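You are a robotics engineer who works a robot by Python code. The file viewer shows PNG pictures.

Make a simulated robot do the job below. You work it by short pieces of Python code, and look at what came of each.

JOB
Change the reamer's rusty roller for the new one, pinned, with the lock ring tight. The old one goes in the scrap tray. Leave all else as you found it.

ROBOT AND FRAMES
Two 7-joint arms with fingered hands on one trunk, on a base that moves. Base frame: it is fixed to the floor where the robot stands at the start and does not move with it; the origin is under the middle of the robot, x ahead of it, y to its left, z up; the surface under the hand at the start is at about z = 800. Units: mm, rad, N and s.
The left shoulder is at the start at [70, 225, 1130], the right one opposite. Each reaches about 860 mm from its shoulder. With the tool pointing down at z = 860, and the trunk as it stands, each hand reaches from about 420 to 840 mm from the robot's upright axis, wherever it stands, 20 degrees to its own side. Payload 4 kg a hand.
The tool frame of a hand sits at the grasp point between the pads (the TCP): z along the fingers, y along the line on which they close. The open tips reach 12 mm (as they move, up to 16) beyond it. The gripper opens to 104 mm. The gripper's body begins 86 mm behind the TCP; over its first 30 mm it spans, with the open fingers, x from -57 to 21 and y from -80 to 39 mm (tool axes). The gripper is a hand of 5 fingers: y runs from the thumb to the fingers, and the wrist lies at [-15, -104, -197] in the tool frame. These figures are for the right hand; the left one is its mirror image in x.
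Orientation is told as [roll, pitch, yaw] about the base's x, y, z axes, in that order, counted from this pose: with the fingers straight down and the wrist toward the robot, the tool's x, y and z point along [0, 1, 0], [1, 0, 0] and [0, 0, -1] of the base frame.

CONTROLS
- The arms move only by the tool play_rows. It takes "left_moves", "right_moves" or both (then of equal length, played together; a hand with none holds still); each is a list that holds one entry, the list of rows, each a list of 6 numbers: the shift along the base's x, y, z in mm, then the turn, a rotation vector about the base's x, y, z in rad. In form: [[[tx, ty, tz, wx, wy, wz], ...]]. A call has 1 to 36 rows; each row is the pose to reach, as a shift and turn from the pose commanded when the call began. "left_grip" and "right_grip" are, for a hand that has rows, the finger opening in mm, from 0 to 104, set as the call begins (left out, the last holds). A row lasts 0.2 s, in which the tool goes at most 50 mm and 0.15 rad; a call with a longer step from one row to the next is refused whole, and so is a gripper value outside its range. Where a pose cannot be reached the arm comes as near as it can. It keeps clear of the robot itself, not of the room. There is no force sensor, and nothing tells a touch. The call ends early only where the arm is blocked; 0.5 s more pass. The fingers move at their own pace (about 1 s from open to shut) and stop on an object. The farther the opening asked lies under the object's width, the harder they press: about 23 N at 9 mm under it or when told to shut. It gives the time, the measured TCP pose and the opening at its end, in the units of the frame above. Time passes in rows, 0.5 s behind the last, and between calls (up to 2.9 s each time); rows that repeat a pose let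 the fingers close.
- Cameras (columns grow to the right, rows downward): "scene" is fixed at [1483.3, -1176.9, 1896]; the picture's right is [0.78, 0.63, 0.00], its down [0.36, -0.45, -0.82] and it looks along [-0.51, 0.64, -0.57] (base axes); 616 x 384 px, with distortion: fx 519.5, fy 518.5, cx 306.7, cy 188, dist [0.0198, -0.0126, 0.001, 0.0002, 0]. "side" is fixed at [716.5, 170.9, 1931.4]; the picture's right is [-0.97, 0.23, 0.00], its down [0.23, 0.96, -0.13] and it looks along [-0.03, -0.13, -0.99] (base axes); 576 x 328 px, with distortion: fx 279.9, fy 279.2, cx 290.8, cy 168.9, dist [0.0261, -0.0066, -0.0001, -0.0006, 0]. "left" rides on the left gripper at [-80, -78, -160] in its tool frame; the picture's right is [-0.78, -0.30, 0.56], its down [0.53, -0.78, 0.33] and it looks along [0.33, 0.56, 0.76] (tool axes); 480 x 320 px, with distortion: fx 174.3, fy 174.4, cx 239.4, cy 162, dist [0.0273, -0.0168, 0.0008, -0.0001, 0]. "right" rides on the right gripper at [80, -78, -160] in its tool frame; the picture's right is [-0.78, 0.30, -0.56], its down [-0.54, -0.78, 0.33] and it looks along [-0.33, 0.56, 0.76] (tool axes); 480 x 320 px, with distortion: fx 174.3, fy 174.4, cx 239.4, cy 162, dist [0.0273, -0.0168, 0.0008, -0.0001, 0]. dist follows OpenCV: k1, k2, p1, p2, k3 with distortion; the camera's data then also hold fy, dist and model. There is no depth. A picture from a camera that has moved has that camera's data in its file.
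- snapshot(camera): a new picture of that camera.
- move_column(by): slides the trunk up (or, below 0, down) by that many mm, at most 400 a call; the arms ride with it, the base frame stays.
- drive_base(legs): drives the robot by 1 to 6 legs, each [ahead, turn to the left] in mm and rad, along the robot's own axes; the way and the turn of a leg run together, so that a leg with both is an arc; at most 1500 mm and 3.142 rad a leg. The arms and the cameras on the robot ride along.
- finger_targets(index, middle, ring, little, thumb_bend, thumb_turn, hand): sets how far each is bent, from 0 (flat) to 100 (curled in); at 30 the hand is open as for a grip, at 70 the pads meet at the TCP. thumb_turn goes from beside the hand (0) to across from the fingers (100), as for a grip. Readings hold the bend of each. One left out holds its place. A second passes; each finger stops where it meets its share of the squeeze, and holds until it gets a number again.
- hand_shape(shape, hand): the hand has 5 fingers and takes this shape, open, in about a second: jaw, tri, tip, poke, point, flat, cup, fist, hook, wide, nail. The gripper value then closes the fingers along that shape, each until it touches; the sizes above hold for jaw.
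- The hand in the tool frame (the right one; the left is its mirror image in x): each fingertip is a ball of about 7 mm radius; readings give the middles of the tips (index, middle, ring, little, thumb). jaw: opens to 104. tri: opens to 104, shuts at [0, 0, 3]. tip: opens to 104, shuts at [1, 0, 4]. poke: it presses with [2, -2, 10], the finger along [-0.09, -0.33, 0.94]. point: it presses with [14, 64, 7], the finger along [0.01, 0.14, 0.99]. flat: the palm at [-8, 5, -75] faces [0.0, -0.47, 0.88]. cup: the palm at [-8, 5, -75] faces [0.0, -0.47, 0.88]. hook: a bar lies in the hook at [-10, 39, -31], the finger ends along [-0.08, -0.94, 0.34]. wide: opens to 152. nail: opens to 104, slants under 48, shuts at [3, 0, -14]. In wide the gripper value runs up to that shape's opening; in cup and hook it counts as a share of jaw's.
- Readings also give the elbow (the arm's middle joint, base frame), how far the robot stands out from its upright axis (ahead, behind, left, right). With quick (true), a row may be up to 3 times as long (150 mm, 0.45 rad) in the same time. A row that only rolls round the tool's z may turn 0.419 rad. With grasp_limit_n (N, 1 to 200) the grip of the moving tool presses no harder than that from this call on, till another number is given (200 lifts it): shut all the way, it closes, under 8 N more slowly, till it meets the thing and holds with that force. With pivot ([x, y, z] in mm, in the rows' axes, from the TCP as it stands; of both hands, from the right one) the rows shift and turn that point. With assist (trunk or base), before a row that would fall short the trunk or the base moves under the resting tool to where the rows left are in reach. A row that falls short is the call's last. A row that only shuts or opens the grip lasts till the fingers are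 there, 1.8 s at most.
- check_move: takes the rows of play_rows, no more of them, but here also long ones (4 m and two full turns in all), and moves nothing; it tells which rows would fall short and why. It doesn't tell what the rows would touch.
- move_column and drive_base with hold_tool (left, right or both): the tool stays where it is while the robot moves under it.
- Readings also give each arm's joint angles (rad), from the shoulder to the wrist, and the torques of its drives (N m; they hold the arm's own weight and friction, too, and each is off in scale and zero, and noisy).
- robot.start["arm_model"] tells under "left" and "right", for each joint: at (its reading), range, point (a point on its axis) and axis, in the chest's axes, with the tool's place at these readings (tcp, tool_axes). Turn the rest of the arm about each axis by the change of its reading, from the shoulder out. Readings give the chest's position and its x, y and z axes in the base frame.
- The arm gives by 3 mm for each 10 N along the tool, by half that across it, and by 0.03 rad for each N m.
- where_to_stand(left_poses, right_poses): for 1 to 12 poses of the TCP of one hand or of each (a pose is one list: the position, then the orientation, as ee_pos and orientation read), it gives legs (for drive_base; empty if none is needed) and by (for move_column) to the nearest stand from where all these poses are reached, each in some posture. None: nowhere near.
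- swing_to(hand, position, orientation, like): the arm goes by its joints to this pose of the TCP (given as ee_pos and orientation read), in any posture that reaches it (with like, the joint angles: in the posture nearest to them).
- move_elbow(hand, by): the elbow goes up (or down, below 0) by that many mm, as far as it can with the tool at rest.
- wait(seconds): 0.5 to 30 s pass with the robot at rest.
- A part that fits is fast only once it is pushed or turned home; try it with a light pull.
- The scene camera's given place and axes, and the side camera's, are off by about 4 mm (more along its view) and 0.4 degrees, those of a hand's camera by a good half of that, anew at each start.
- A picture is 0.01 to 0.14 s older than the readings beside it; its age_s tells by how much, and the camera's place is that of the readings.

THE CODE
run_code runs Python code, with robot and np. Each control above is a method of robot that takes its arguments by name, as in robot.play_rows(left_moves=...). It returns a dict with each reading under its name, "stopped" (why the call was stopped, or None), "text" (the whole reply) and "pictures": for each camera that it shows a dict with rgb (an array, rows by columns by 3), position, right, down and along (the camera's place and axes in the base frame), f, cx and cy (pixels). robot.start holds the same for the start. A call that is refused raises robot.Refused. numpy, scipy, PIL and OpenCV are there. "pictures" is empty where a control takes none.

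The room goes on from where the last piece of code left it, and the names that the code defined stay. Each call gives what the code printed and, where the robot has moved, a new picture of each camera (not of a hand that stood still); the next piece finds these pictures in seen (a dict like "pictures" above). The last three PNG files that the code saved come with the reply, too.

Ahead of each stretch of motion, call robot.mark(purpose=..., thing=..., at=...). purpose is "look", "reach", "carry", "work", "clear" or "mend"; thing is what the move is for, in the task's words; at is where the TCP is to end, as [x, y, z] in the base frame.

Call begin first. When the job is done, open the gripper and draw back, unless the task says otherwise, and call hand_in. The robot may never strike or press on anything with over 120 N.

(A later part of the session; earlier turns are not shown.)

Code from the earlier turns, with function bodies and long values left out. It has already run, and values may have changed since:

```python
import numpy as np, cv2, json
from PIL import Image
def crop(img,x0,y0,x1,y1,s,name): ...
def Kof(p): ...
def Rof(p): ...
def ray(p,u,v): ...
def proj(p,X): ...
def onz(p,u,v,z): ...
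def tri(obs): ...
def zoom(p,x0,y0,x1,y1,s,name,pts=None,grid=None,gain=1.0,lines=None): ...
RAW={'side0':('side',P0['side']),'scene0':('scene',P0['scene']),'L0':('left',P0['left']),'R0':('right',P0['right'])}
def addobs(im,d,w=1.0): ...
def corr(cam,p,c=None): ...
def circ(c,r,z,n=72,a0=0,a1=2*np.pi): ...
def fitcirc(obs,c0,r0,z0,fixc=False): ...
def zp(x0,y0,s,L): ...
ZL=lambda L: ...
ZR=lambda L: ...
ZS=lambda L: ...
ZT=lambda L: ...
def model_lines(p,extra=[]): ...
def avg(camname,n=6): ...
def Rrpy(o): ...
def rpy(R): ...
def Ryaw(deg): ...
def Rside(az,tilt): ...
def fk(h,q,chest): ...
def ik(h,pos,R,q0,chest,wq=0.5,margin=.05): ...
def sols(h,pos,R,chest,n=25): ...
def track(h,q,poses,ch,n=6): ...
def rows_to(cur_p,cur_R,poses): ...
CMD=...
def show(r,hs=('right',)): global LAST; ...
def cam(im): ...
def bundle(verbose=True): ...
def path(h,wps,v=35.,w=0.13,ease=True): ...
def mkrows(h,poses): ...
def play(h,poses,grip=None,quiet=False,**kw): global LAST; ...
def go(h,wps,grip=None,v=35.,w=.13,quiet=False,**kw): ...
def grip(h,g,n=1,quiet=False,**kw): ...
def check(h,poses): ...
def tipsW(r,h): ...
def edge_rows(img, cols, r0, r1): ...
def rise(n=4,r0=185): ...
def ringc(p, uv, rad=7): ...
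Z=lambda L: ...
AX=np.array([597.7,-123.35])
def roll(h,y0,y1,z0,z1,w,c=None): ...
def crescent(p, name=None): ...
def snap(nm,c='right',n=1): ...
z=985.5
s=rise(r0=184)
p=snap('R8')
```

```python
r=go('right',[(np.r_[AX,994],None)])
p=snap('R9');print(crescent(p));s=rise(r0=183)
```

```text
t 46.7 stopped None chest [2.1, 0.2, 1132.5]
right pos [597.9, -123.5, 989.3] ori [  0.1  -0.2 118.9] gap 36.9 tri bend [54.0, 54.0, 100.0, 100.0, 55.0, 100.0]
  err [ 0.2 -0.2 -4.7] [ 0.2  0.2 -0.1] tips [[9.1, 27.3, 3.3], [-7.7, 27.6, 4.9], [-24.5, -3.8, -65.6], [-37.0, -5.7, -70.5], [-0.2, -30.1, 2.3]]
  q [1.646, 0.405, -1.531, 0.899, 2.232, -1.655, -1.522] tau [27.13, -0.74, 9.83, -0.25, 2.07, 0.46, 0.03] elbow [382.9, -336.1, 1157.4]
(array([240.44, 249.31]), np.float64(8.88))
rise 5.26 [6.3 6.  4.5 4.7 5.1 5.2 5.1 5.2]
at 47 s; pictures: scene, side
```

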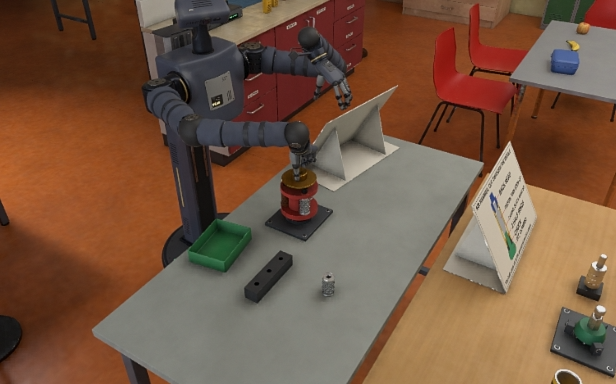

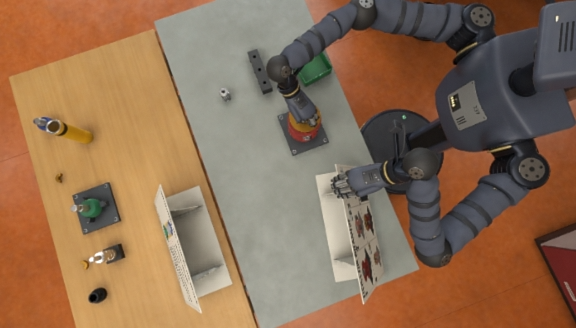

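```python
def unscrew(z,nm):
    play('right',[(np.r_[AX,z],Ryaw(119))]*2+roll('right',119,-60,z,z,.3),grip=68,quiet=True)
    r0=grip('right',0,quiet=True)
    c0=crescent(snap(nm+'a'))
    r=play('right',roll('right',-60,119,z,z+7,.145))
    p=snap(nm);print('z',r0['right_ee_pos'][2],r['right_ee_pos'][2],'crescent',c0,crescent(p))
    s=rise(r0=183)
    zoom(p,95,140,275,295,5,'a.png',grid=10,gain=1.3)
    zoom(s,265,130,335,230,8,'b.png',gain=1.5)
unscrew(987.3,'R10')
```

```text
t 56.8 stopped None chest [1.1, -0.1, 1129.1]
right pos [598.9, -123.2, 989.8] ori [  0.1  -0.3 118.8] gap 37.2 tri bend [54.0, 54.0, 100.0, 100.0, 55.0, 100.0]
  err [ 1.2  0.1 -4.5] [ 0.2  0.2 -0.2] tips [[10.0, 27.4, 3.3], [-9.4, 28.3, 4.4], [-25.0, -3.2, -64.9], [-36.5, -6.2, -69.8], [0.1, -30.0, 3.3]]
  q [1.667, 0.403, -1.562, 0.892, 2.262, -1.651, -1.527] tau [26.09, -0.15, 9.42, -0.5, 1.97, -0.17, 0.12] elbow [379.4, -335.2, 1160.8]
z 986.9 989.8 crescent (array([240.33, 249.23]), np.float64(8.9)) (array([239.08, 248.62]), np.float64(9.54))
rise 6.77 [6.7 7.1 6.4 7.3 6.2 6.4 6.4 7.7]
at 57 s; pictures: scene, side, a.png, b.png
```

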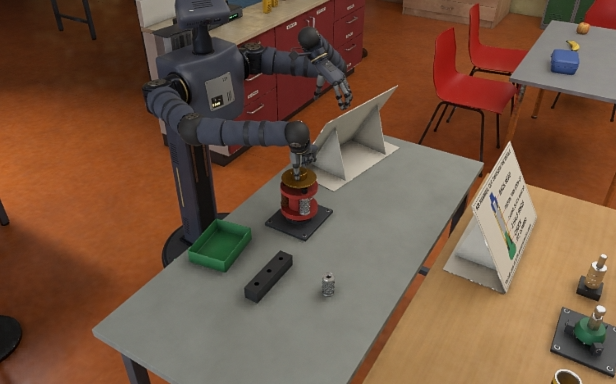

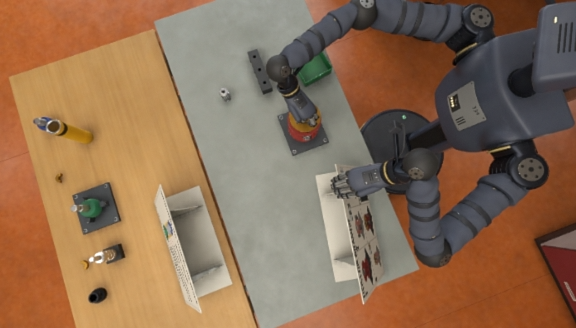

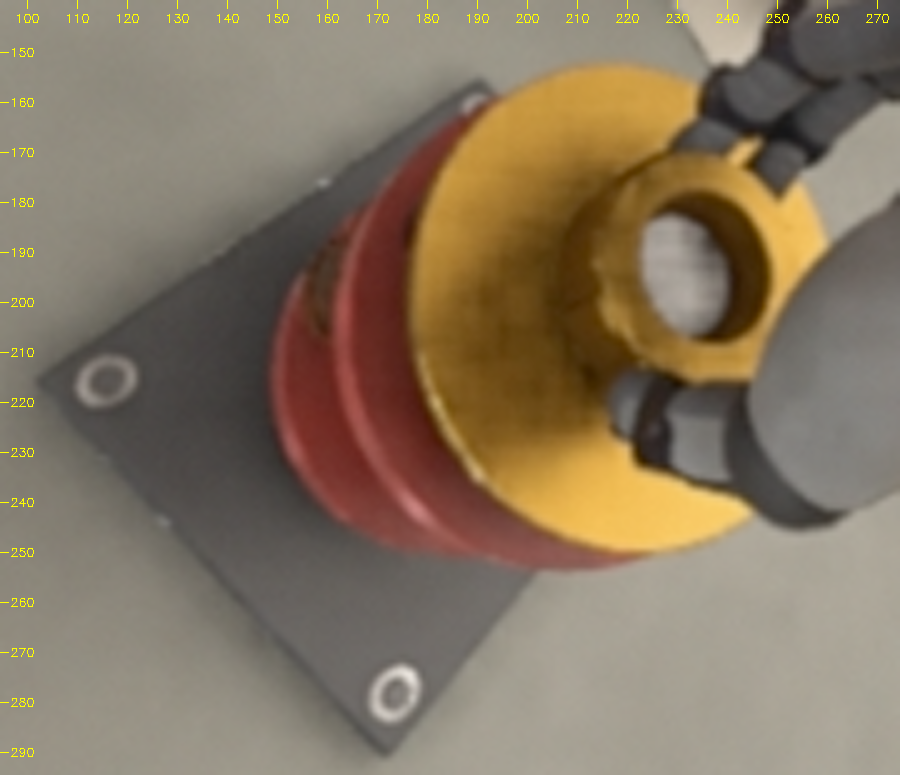

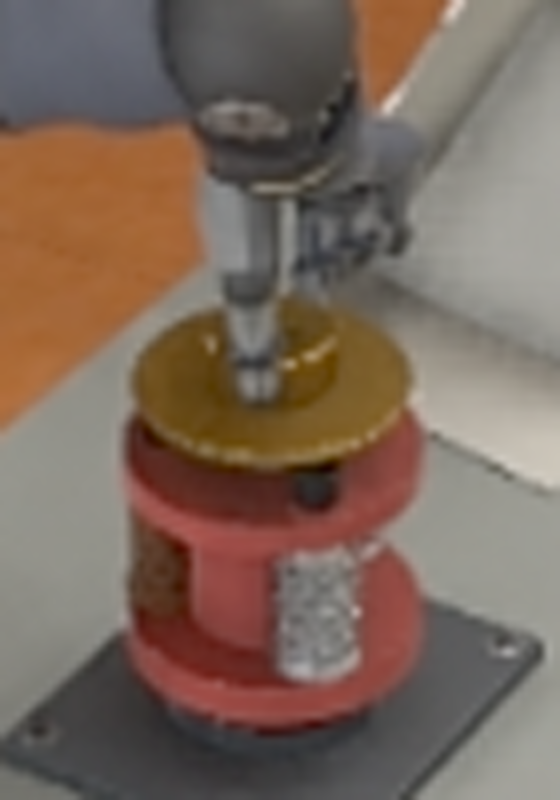

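```python
unscrew(988.3,'R11')
```

```text
t 66.8 stopped None chest [1.9, 0.1, 1127.2]
right pos [598.3, -123.2, 991.9] ori [  0.1  -0.4 119.1] gap 37.4 tri bend [54.0, 54.0, 100.0, 100.0, 55.0, 100.0]
  err [ 0.6  0.1 -3.4] [0.3 0.2 0.1] tips [[9.0, 28.0, 5.0], [-10.3, 28.3, 3.4], [-25.4, -5.2, -66.1], [-37.4, -4.9, -69.4], [0.0, -29.7, 2.7]]
  q [1.684, 0.405, -1.593, 0.894, 2.293, -1.646, -1.534] tau [24.91, -0.46, 9.81, -1.51, 1.99, 0.31, 0.0] elbow [379.9, -337.9, 1163.4]
z 987.7 991.9 crescent (array([238.79, 249.17]), np.float64(10.38)) (array([238.35, 248.4 ]), np.float64(10.04))
rise 7.56 [7.8 8.4 7.3 7.2 7.  7.1 7.8 7.8]
at 67 s; pictures: scene, side, a.png, b.png
```

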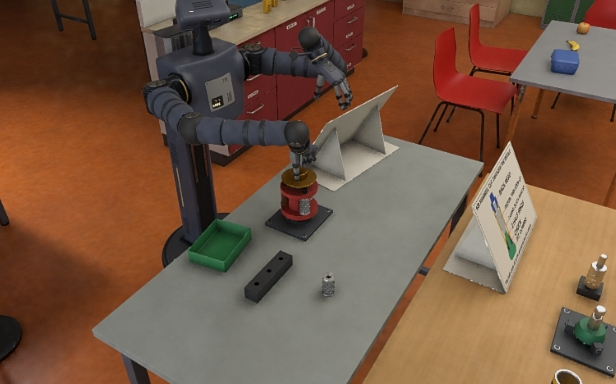

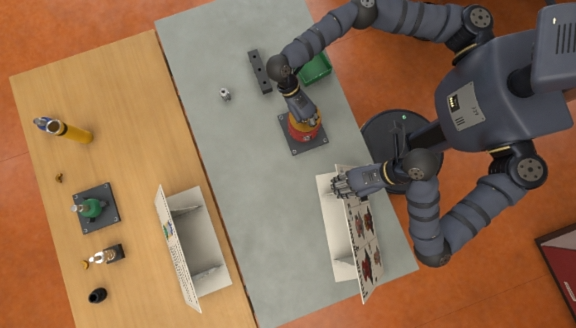

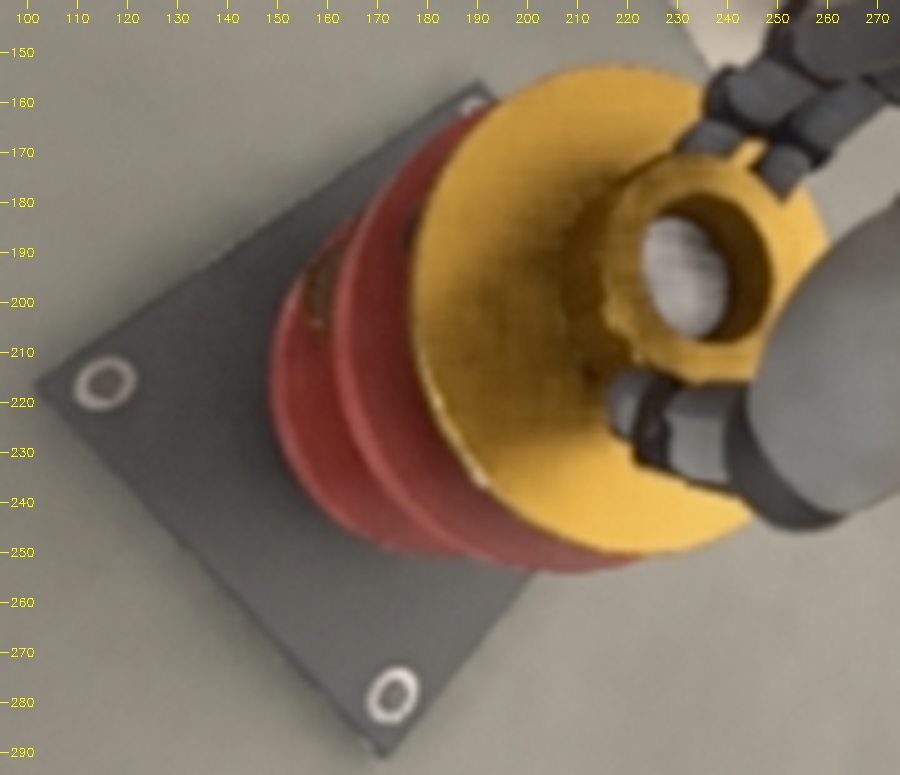

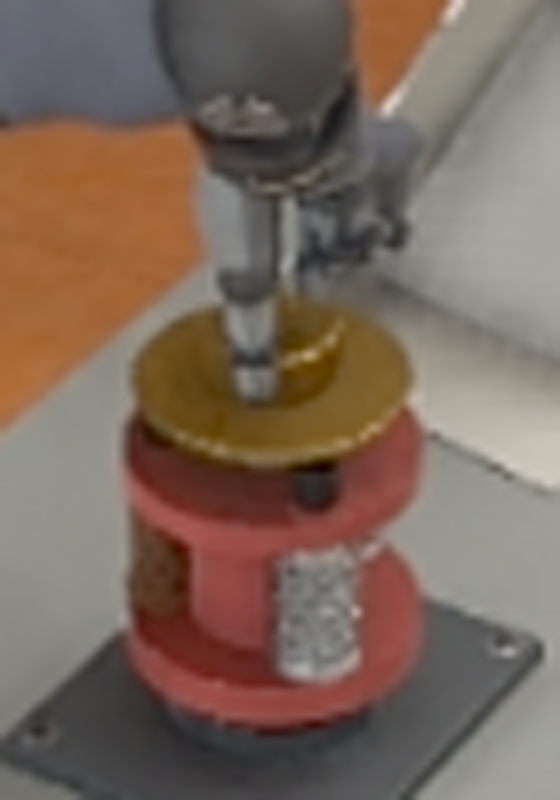

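```python
def prof(p,rows,u0,u1):
    f=p['rgb'].astype(np.float32);c=cv2.resize(f[rows[0]:rows[1],u0:u1].mean(0,keepdims=True),None,fx=16,fy=1,interpolation=cv2.INTER_CUBIC)[0]
    return u0+(np.arange(len(c))+.5)/16-.5,c
def cross(u,g,lo,hi):
    th=(lo+hi)/2;j=np.where((g[:-1]-th)*(g[1:]-th)<=0)[0];return u[j[0]] if len(j) else np.nan
for im in ('R2','R4','R5','R6a','R6','R7','R8a','R8','R9','R10a','R10','R11a','R11'):
    p=RAW[im][1]
    u,c=prof(p,(197,203),171,186);g=c[:,1];uf=cross(u,g,g[:32].mean(),g[-48:].mean())
    u,c=prof(p,(213,218),143,159);g=c[:,0]-c[:,1];ul=cross(u,g,g[:32].mean(),g[-48:].mean())
    u,c=prof(p,(194,198),216,232);g=c[:,2];ub=cross(u,g,g[48:80].mean(),g[-48:].mean())
    print(im,round(uf,2),round(ul,2),'diff',round(uf-ul,2),'bore',round(ub,2),crescent(p))
pl=corr('left',avg('left',3))
zoom(pl,350,30,480,160,7,'a.png',grid=10,gain=1.3,lines=[proj(pl,circ(AX,56,z)) for z in (962.5,970.5)])
zoom(cam('L0'),350,30,480,160,7,'b.png',grid=10,gain=1.3,lines=[proj(cam('L0'),circ(AX,56,z)) for z in (962.5,970.5)])
```

```text
R2 179.72 152.59 diff 27.12 bore 227.03 (array([247.29, 251.48]), np.float64(4.19))
R4 178.59 151.22 diff 27.38 bore 225.72 (array([245.48, 251.17]), np.float64(5.69))
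R5 177.53 149.97 diff 27.56 bore 224.97 (array([243.98, 250.69]), np.float64(6.71))
R6a 177.16 149.84 diff 27.31 bore 224.97 (array([242.96, 249.88]), np.float64(6.92))
R6 176.91 148.84 diff 28.06 bore 224.41 (array([242.04, 250.19]), np.float64(8.15))
R7 176.91 149.34 diff 27.56 bore 224.22 (array([242.06, 250.  ]), np.float64(7.94))
R8a 177.34 149.66 diff 27.69 bore 224.84 (array([241.71, 249.92]), np.float64(8.21))
R8 176.78 148.53 diff 28.25 bore 224.09 (array([240.42, 249.52]), np.float64(9.1))
R9 176.59 148.78 diff 27.81 bore 223.72 (array([240.44, 249.31]), np.float64(8.88))
R10a 176.66 149.22 diff 27.44 bore 224.09 (array([240.33, 249.23]), np.float64(8.9))
R10 176.28 148.47 diff 27.81 bore 223.22 (array([239.08, 248.62]), np.float64(9.54))
R11a 176.91 148.78 diff 28.12 bore 224.09 (array([238.79, 249.17]), np.float64(10.38))
R11 176.72 148.34 diff 28.38 bore 223.84 (array([238.35, 248.4 ]), np.float64(10.04))
at 67 s; pictures: a.png, b.png
```

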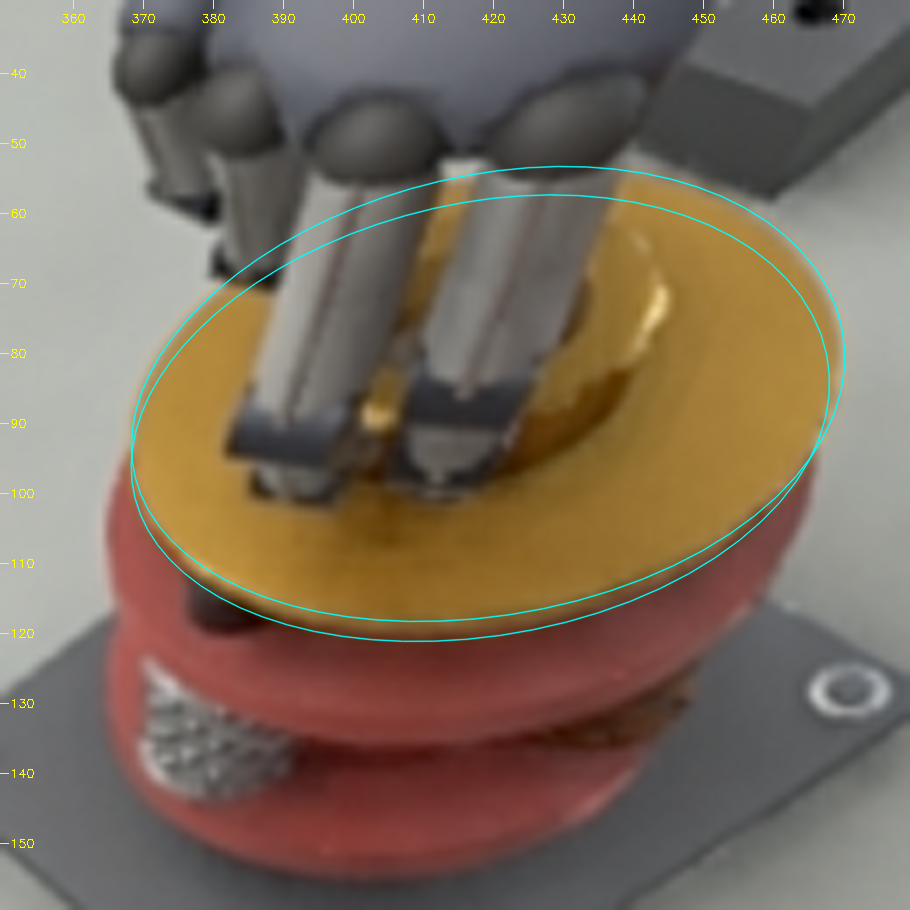

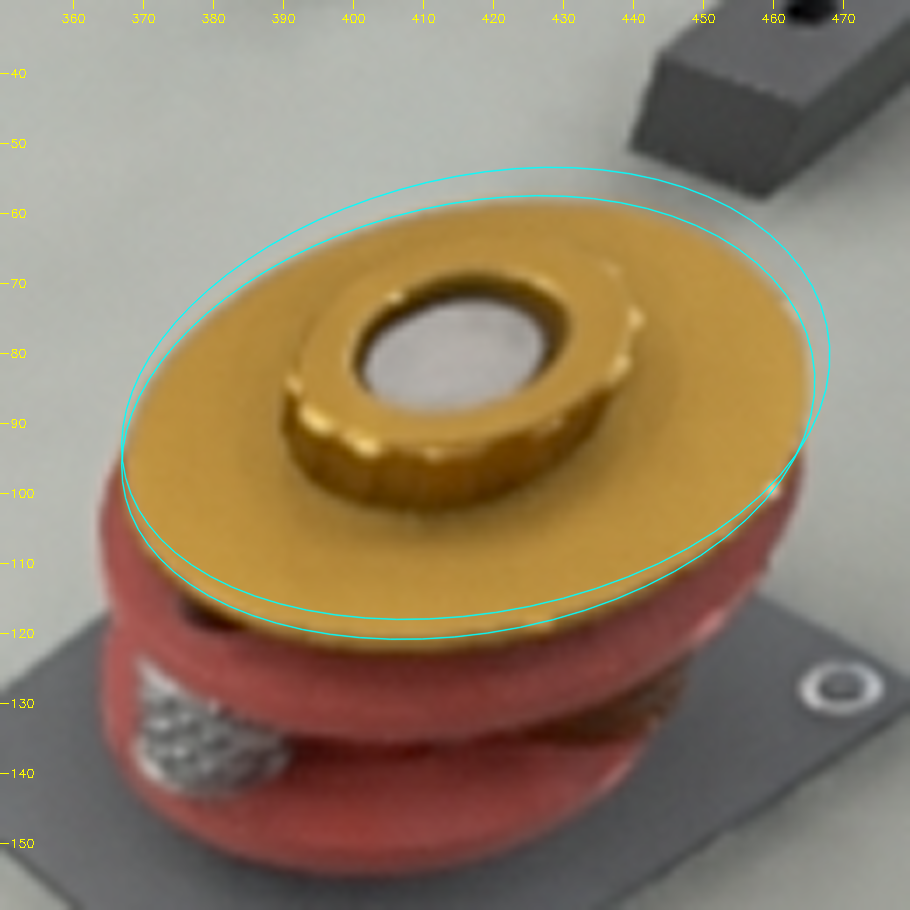

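```python
r=go('right',[(np.r_[AX,998],None)])
p=snap('R12');print(crescent(p));s=rise(r0=182)
```

```text
t 67.3 stopped None chest [2.0, -0.4, 1127.3]
right pos [598.3, -123.4, 992.3] ori [  0.2   0.  119.1] gap 37.3 tri bend [54.0, 54.0, 100.0, 100.0, 55.0, 100.0]
  err [ 0.6 -0.1 -5.7] [-0.1  0.2  0.1] tips [[9.0, 28.0, 5.0], [-10.3, 28.3, 3.4], [-25.4, -5.2, -66.1], [-37.4, -4.9, -69.4], [0.0, -29.7, 2.7]]
  q [1.688, 0.403, -1.595, 0.897, 2.286, -1.646, -1.529] tau [27.94, 1.37, 10.25, -1.32, 2.2, -0.12, 0.13] elbow [378.2, -333.3, 1164.5]
(array([238.12, 248.31]), np.float64(10.19))
rise 7.62 [7.8 8.3 7.4 7.5 7.2 7.1 7.8 7.8]
at 67 s; pictures: scene, side
```

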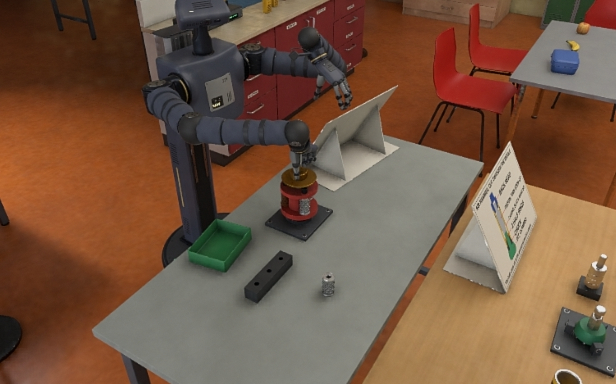

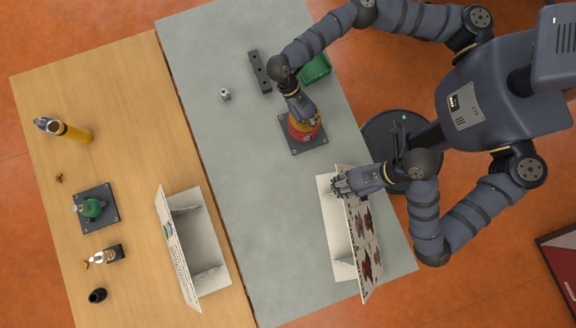

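```python
LP={}
def unscrew(z,nm):
    play('right',[(np.r_[AX,z],Ryaw(119))]*2+roll('right',119,-60,z,z,.3),grip=68,quiet=True)
    r0=grip('right',0,quiet=True)
    c0=crescent(snap(nm+'a'))
    r=play('right',roll('right',-60,119,z,z+3,.145)+[(np.r_[AX,z+8],Ryaw(119))])
    p=snap(nm);print('z',r0['right_ee_pos'][2],r['right_ee_pos'][2],'crescent',c0,crescent(p))
    s=rise(r0=181)
    pl=corr('left',avg('left',2));LP[nm]=pl
    zoom(pl,350,30,480,160,7,'a.png',grid=10,gain=1.3,lines=[proj(pl,circ(AX,56,zz)) for zz in (970.5,)])
    zoom(s,265,130,335,230,8,'b.png',gain=1.5)
LP['R12']=pl
unscrew(989.5,'R13')
```

```text
t 77.0 stopped None chest [1.7, -0.4, 1133.8]
right pos [598.6, -122.9, 992.7] ori [  0.   -0.2 118.8] gap 36.9 tri bend [54.0, 54.0, 100.0, 100.0, 55.0, 100.0]
  err [ 0.9  0.4 -4.8] [ 0.2  0.1 -0.2] tips [[8.9, 26.4, 4.1], [-9.2, 27.1, 3.9], [-24.7, -4.2, -65.5], [-37.2, -6.5, -70.8], [0.8, -30.0, 3.1]]
  q [1.672, 0.407, -1.581, 0.901, 2.276, -1.639, -1.531] tau [26.38, 1.13, 9.62, -1.23, 1.94, -0.23, 0.1] elbow [380.2, -336.4, 1163.9]
z 989.1 992.7 crescent (array([239.77, 249.02]), np.float64(9.25)) (array([235.81, 245.1 ]), np.float64(9.29))
rise 8.58 [9.9 9.3 8.  7.9 7.9 8.  8.8 8.9]
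at 77 s; pictures: scene, side, a.png, b.png
```

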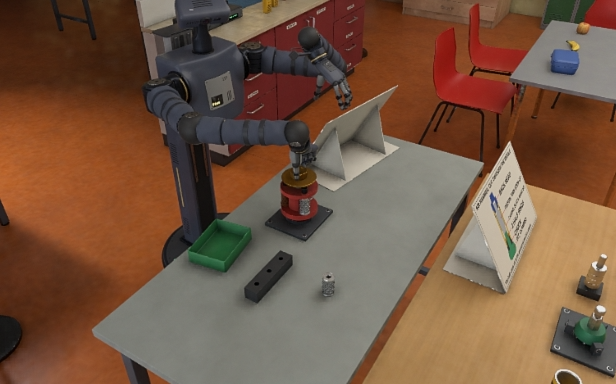

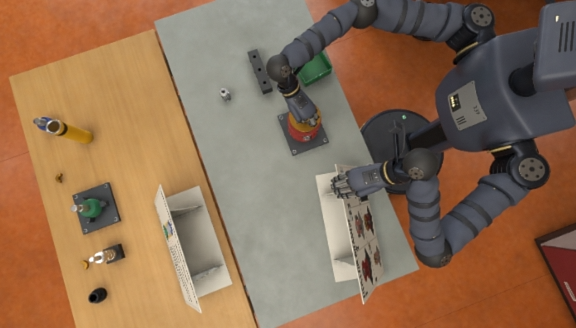

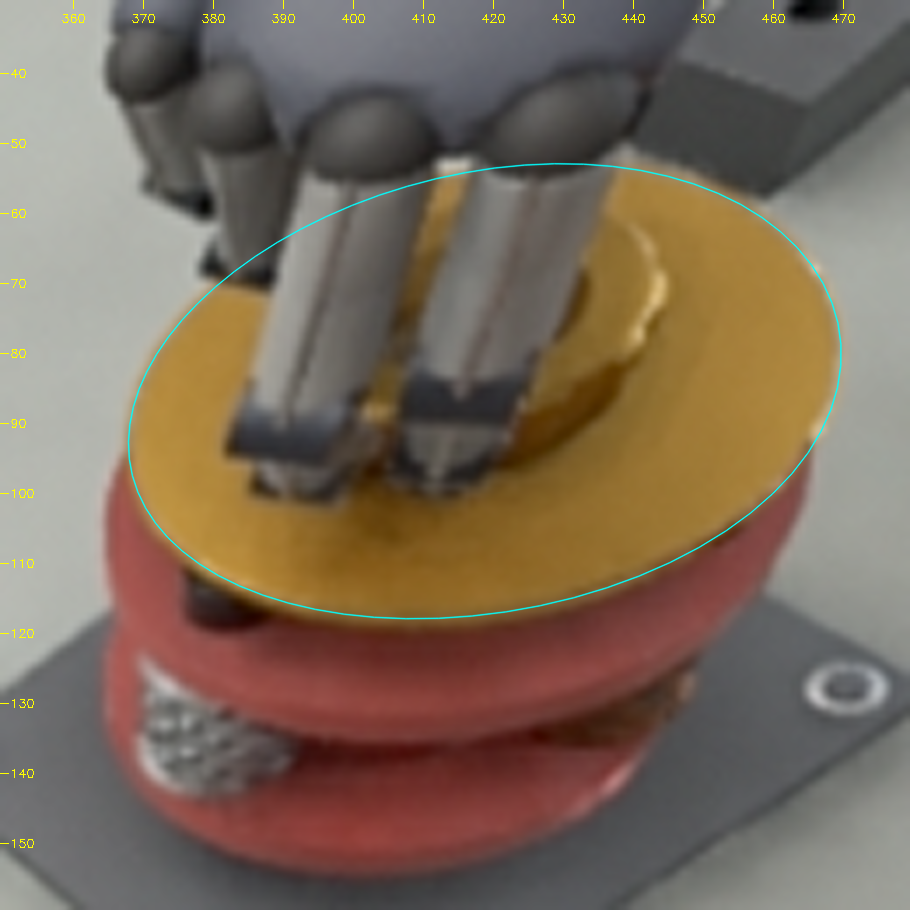

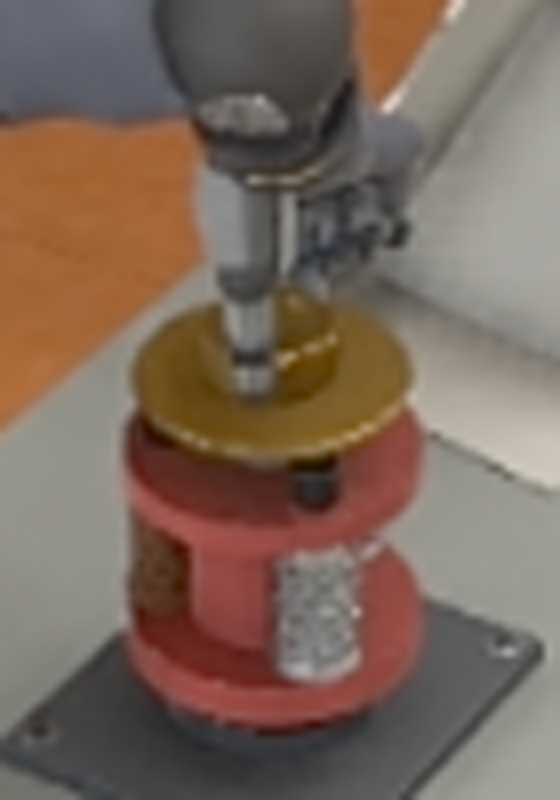

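```python
t=[]
for im in ('R2','R6a','R8a','R10a','R11a','R13a','R4','R6','R8','R10','R11','R13'):
    c=zoom(RAW[im][1],205,165,260,220,5,None,gain=1.8);cv2.putText(c,im,(5,20),0,.6,(255,255,255),2);t.append(c)
Image.fromarray(np.vstack([np.hstack(t[:6]),np.hstack(t[6:])])).save('a.png')
```

```text
at 77 s; pictures: a.png
```

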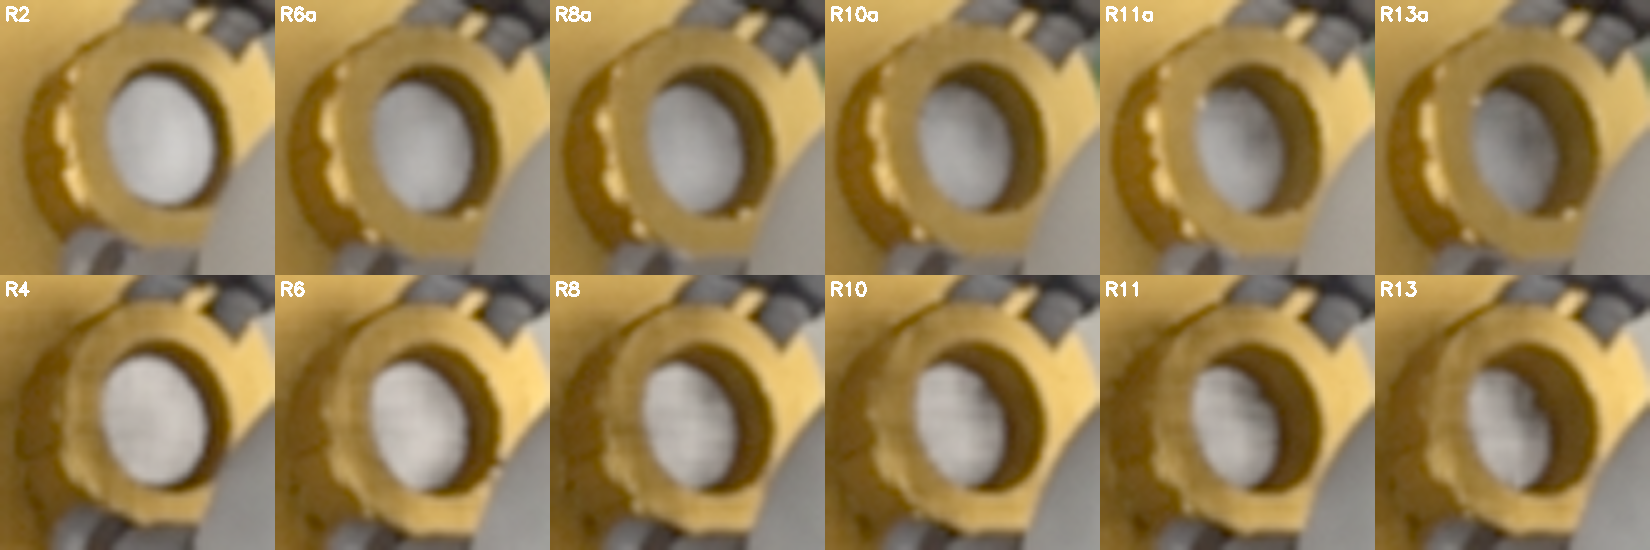

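```python
unscrew(990.8,'R14')
```

```text
t 86.7 stopped None chest [1.6, -0.7, 1130.6]
right pos [598.7, -123.5, 993.1] ori [  0.3  -0.2 119.1] gap 37.3 tri bend [54.0, 54.0, 100.0, 100.0, 55.0, 100.0]
  err [ 1.  -0.2 -5.7] [-0.   0.4  0.1] tips [[9.1, 27.1, 4.3], [-8.9, 26.7, 4.4], [-24.1, -4.2, -66.4], [-37.7, -5.4, -72.0], [-0.5, -30.2, 3.0]]
  q [1.681, 0.398, -1.588, 0.887, 2.285, -1.651, -1.529] tau [26.76, 0.47, 9.87, -0.5, 2.16, 0.08, 0.06] elbow [378.7, -333.3, 1167.5]
z 990.2 993.1 crescent (array([239.23, 248.27]), np.float64(9.04)) (array([234.9 , 241.29]), np.float64(6.4))
rise 9.03 [10.8 10.2  8.3  7.9  7.8  8.2  9.  10. ]
at 87 s; pictures: scene, side, a.png, b.png
```

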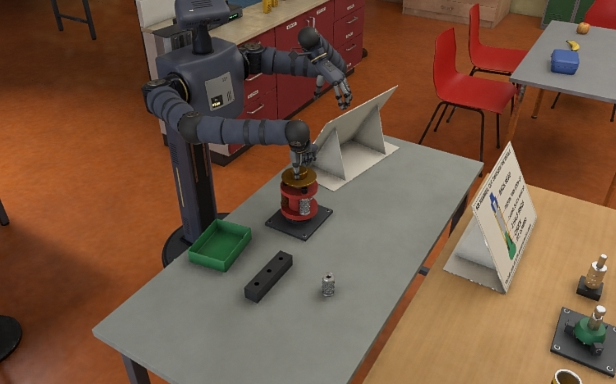

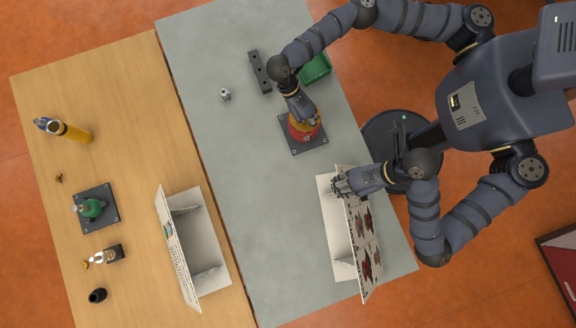

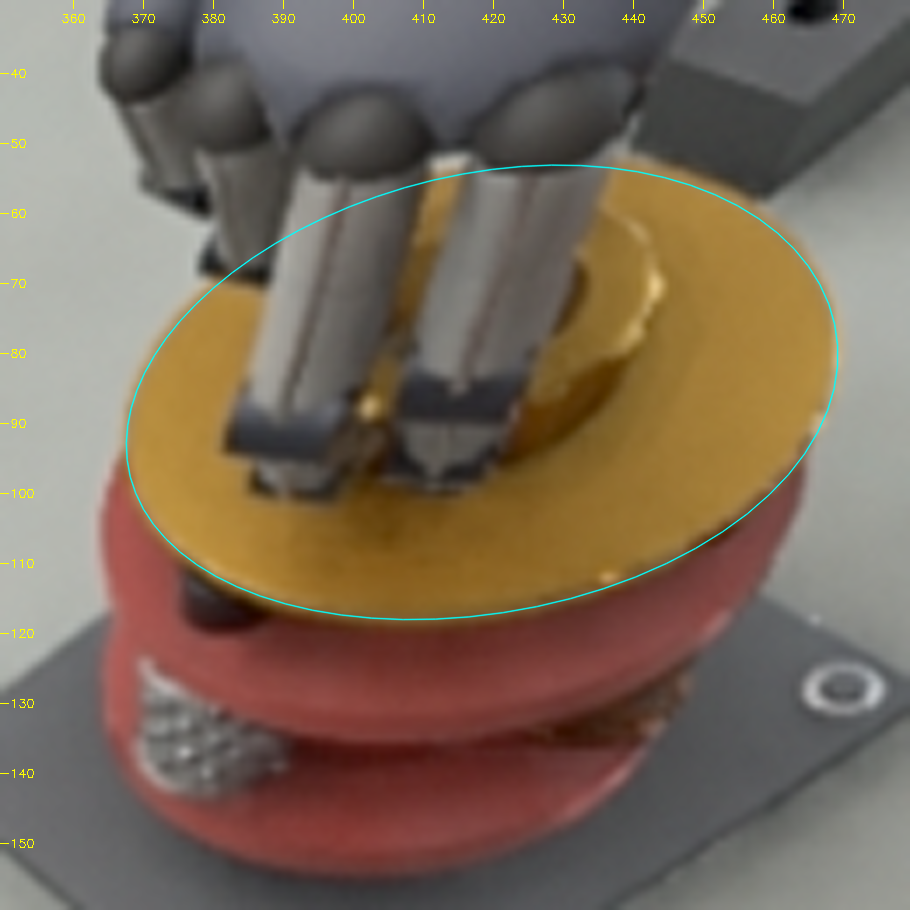

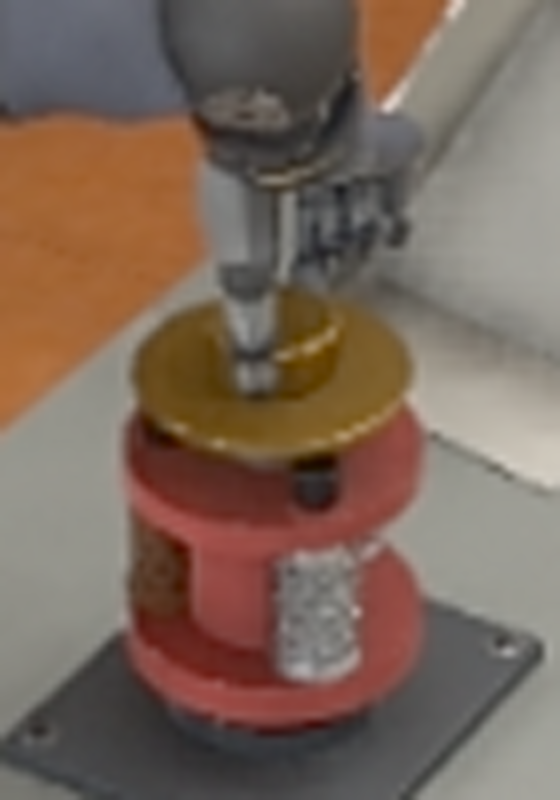

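```python
NSTROKE=8
def unscrew(z,nm):
    global NSTROKE
    play('right',[(np.r_[AX,z],Ryaw(119))]*2+roll('right',119,-60,z,z,.3),grip=68,quiet=True)
    r0=grip('right',0,quiet=True)
    r=play('right',[(np.r_[AX,z+2],Ryaw(-53))]+roll('right',-53,119,z+2,z+2,.2)+[(np.r_[AX,z+8],Ryaw(119))],quiet=True)
    NSTROKE+=1
    p=snap(nm);LP[nm]=corr('left',avg('left',2))
    e=np.array(r['right_ee_pos'])-CMD['right'][0]
    print(NSTROKE,'z',r0['right_ee_pos'][2],r['right_ee_pos'][2],'err',e.round(1),'gap',r['right_finger_gap'],'tau1',r['right_joint torques'][0],r['stopped'])
    return e[2]>-3.3 or r['stopped'] is not None
z=992.1;names=[]
for i in range(2):
    nm='U%d'%(NSTROKE+1);names.append(nm)
    if unscrew(z,nm):break
    z+=1.35
def strip(names):
    t=[];t2=[]
    for im in names:
        c=zoom(RAW[im][1],205,165,260,220,6,None,gain=1.8);cv2.putText(c,im,(5,20),0,.6,(255,255,255),2);t.append(c)
        pl=LP.get(im,LP['R14']);t2.append(zoom(pl,425,45,480,100,6,None,lines=[proj(pl,circ(AX,56,zz)) for zz in (970.5,975.5)]))
    Image.fromarray(np.vstack([np.hstack(t),np.hstack(t2)])).save('a.png')
strip(['R13','R14']+names)
zoom(avg('scene',3),265,130,335,230,8,'b.png',gain=1.5)
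```

```text
9 z 991.9 998.2 err [-0.3 -1.6 -1.9] gap 37.7 tau1 21.65 None
at 96 s; pictures: scene, right, side, a.png, b.png
```

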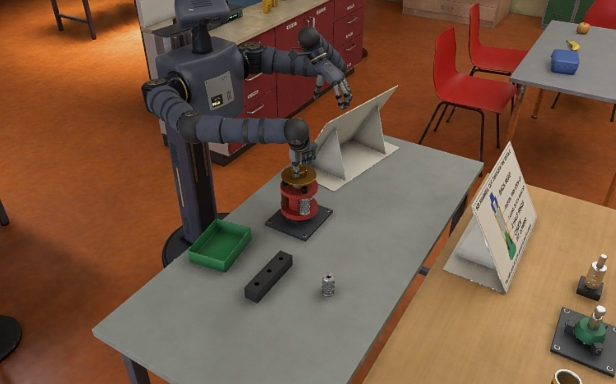

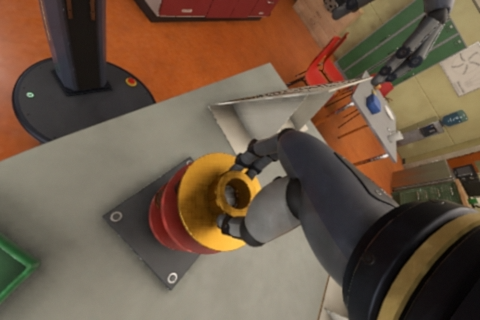

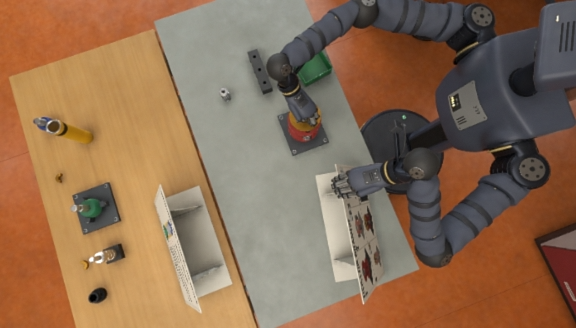

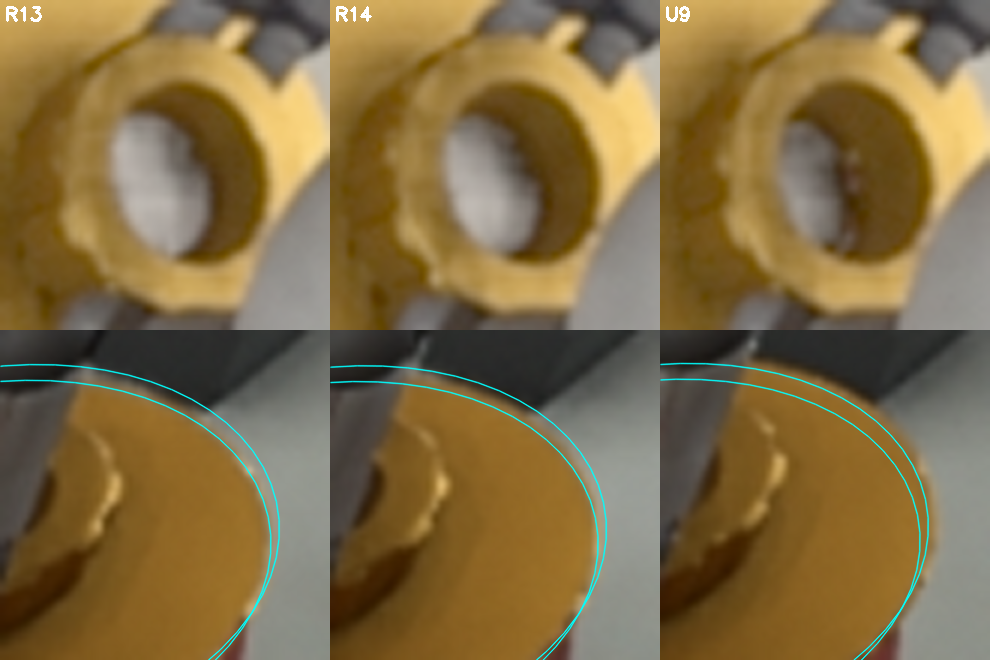

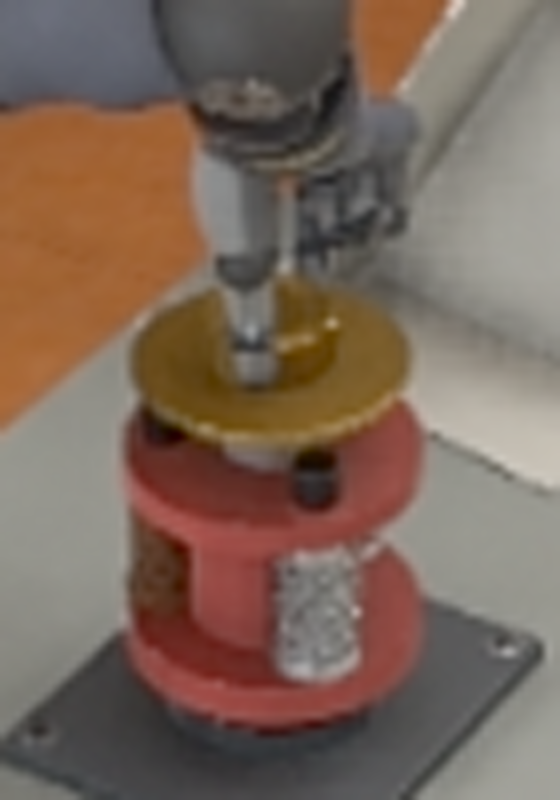

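```python
RING=np.array([624.,-286.])
robot.mark(purpose='carry',thing='lock ring',at=[624,-286,823])
ps_=path('right',[(np.r_[AX,1018],Ryaw(119),7),(np.r_[AX,1032],Ryaw(117),14),([606,-175,1036],Ryaw(104)),([620,-262,1010],Ryaw(85)),(np.r_[RING,950],Ryaw(75)),(np.r_[RING,850],Ryaw(75)),(np.r_[RING,834],Ryaw(75),16)])
print(len(ps_));check('right',ps_)
r=play('right',ps_)
s=avg('scene',3);zoom(s,225,150,345,280,8,'a.png',gain=1.4,grid=10)
p=snap('R20');zoom(p,100,60,340,300,4,'b.png',gain=1.3)
pl=snap('L1','left',3);zoom(pl,340,40,480,190,7,'c.png',gain=1.3,grid=10)
```

```text
15
every row is in reach
right fingertips at the last pose, as now bent (base frame): [[622.0, -258.0, 830.0], [641.0, -263.0, 830.0], [647.0, -297.0, 899.0], [658.0, -301.0, 904.0], [616.0, -315.0, 831.0]]
t 99.8 stopped None chest [1.0, -1.7, 1128.9]
right pos [624.5, -285.6, 833.4] ori [ 0.1  0.1 75.1] gap 37.7 tri bend [54.0, 55.0, 100.0, 100.0, 55.0, 100.0]
  err [ 0.5  0.4 -0.6] [-0.   0.1  0.1] tips [[8.2, 26.9, 4.2], [-8.2, 26.6, 3.9], [-25.3, -5.0, -65.7], [-37.3, -5.2, -70.9], [1.6, -30.1, 3.6]]
  q [1.456, 0.799, -1.689, 1.049, 2.232, -1.096, -1.279] tau [20.89, 1.85, 8.81, -0.31, 1.4, 0.3, -0.01] elbow [312.7, -445.7, 1098.0]
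at 100 s; pictures: scene, right, side, a.png, b.png, c.png
```

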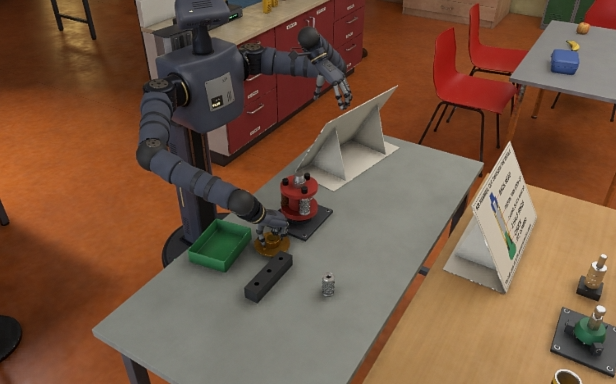

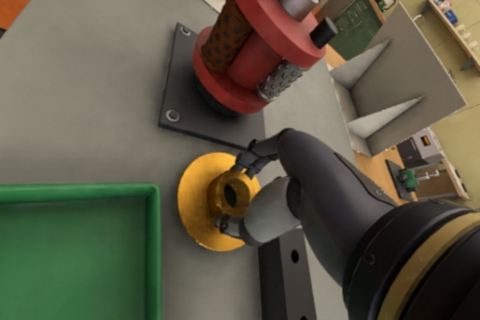

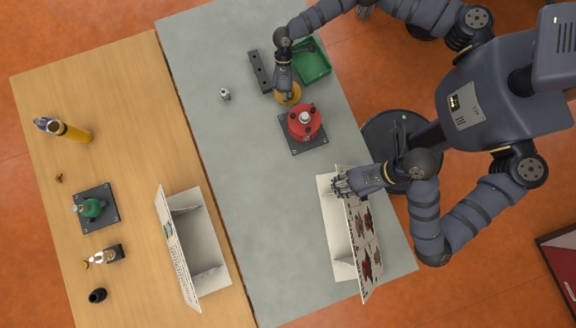

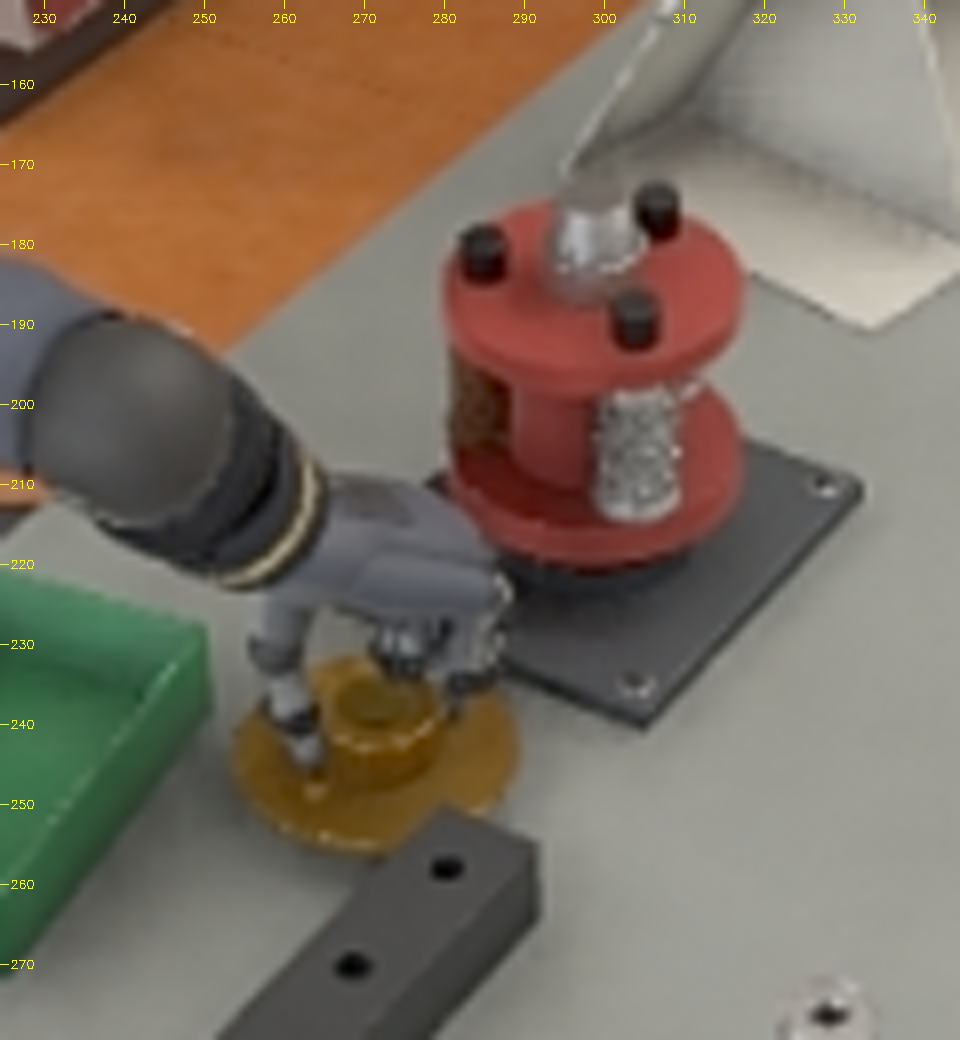

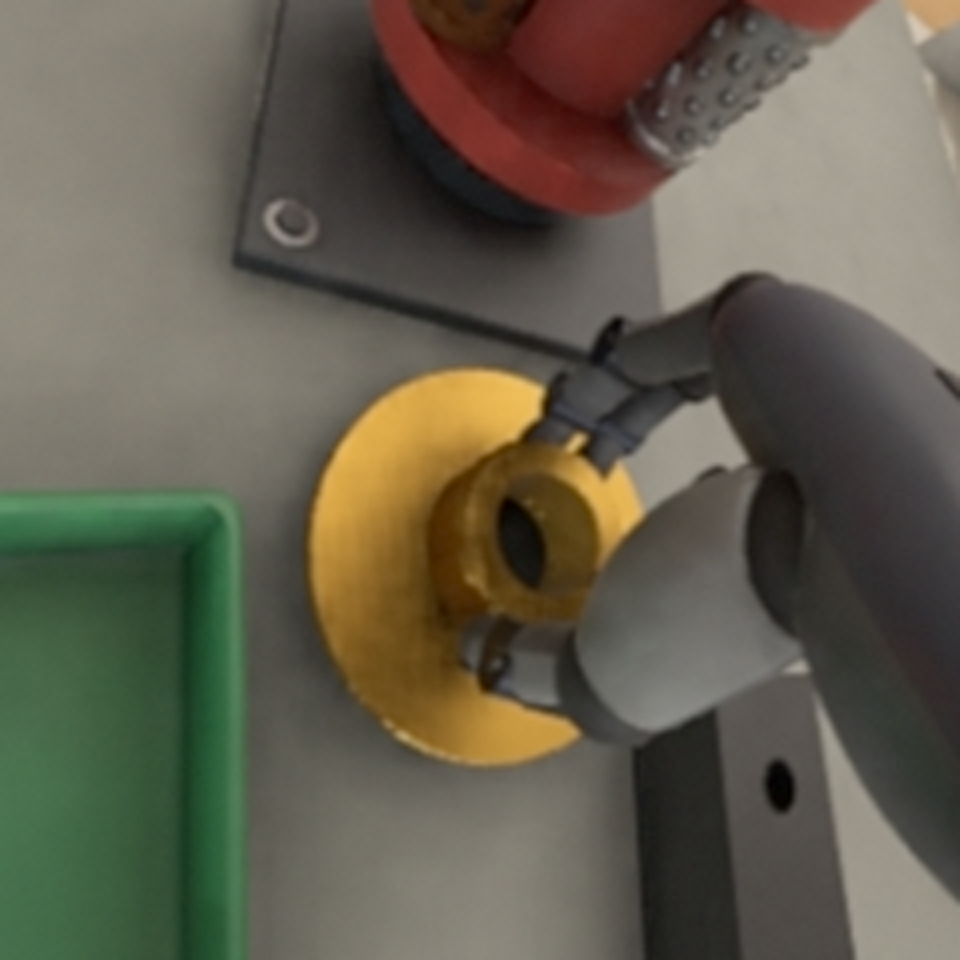

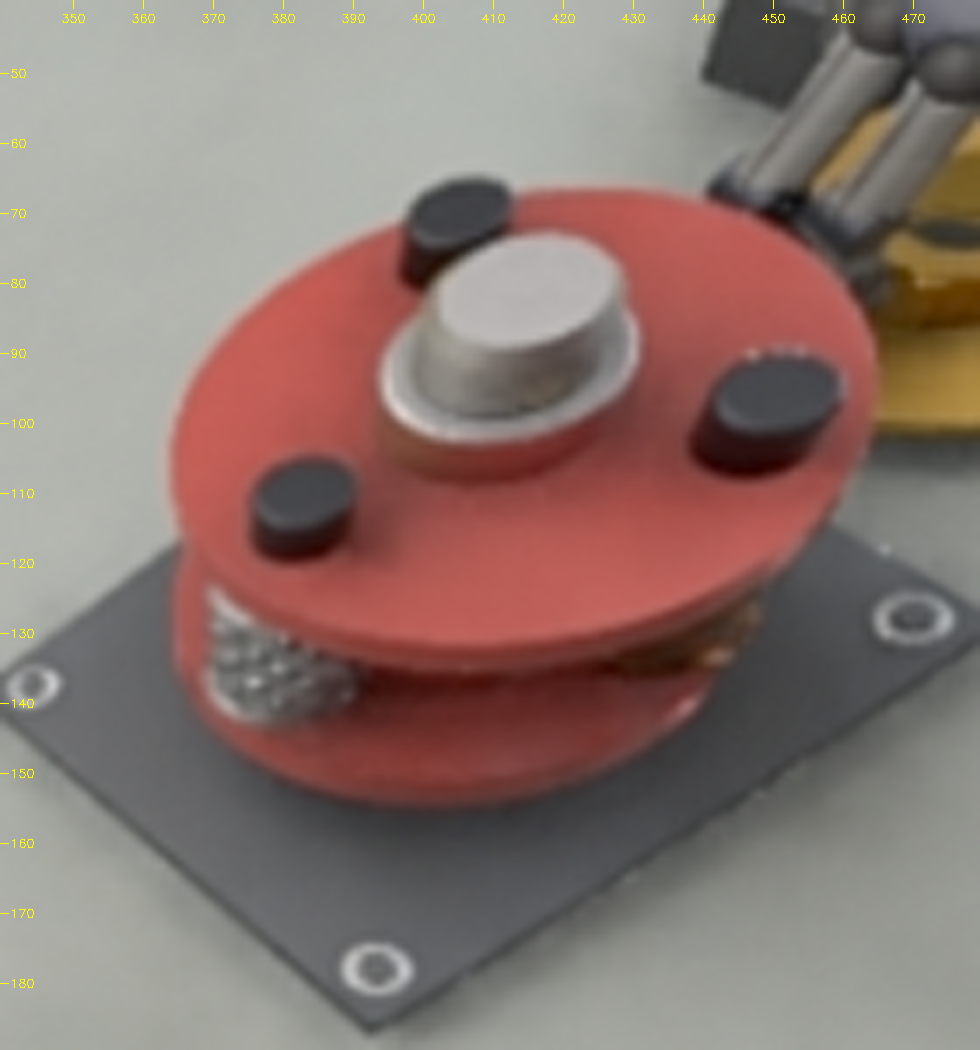

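```python
r=go('right',[(np.r_[RING,821],None,4.5)])
p=snap('R21',n=2);zoom(p,150,0,350,135,6,'a.png',gain=1.6,grid=10)
sd1=snap('side1','side',4);zoom(sd1,265,70,335,160,11,'b.png',gain=1.3,grid=10)
sc1=snap('scene1','scene',4);zoom(sc1,270,160,330,230,14,'c.png',gain=1.5,grid=10)
```

```text
t 100.9 stopped None chest [0.7, -1.7, 1129.0]
right pos [623.5, -286.1, 823.3] ori [ 0.1  0.1 75. ] gap 37.7 tri bend [54.0, 54.0, 100.0, 100.0, 55.0, 100.0]
  err [-0.5 -0.1  2.3] [-0.   0.1  0. ] tips [[9.8, 26.9, 3.7], [-8.2, 26.6, 3.9], [-25.3, -5.0, -65.7], [-37.3, -5.2, -70.9], [-0.1, -31.2, 3.2]]
  q [1.429, 0.791, -1.681, 1.035, 2.231, -1.082, -1.295] tau [20.07, 1.02, 8.61, 0.21, 1.28, 0.3, 0.05] elbow [312.7, -445.4, 1087.9]
at 101 s; pictures: scene, right, side, a.png, b.png, c.png
```

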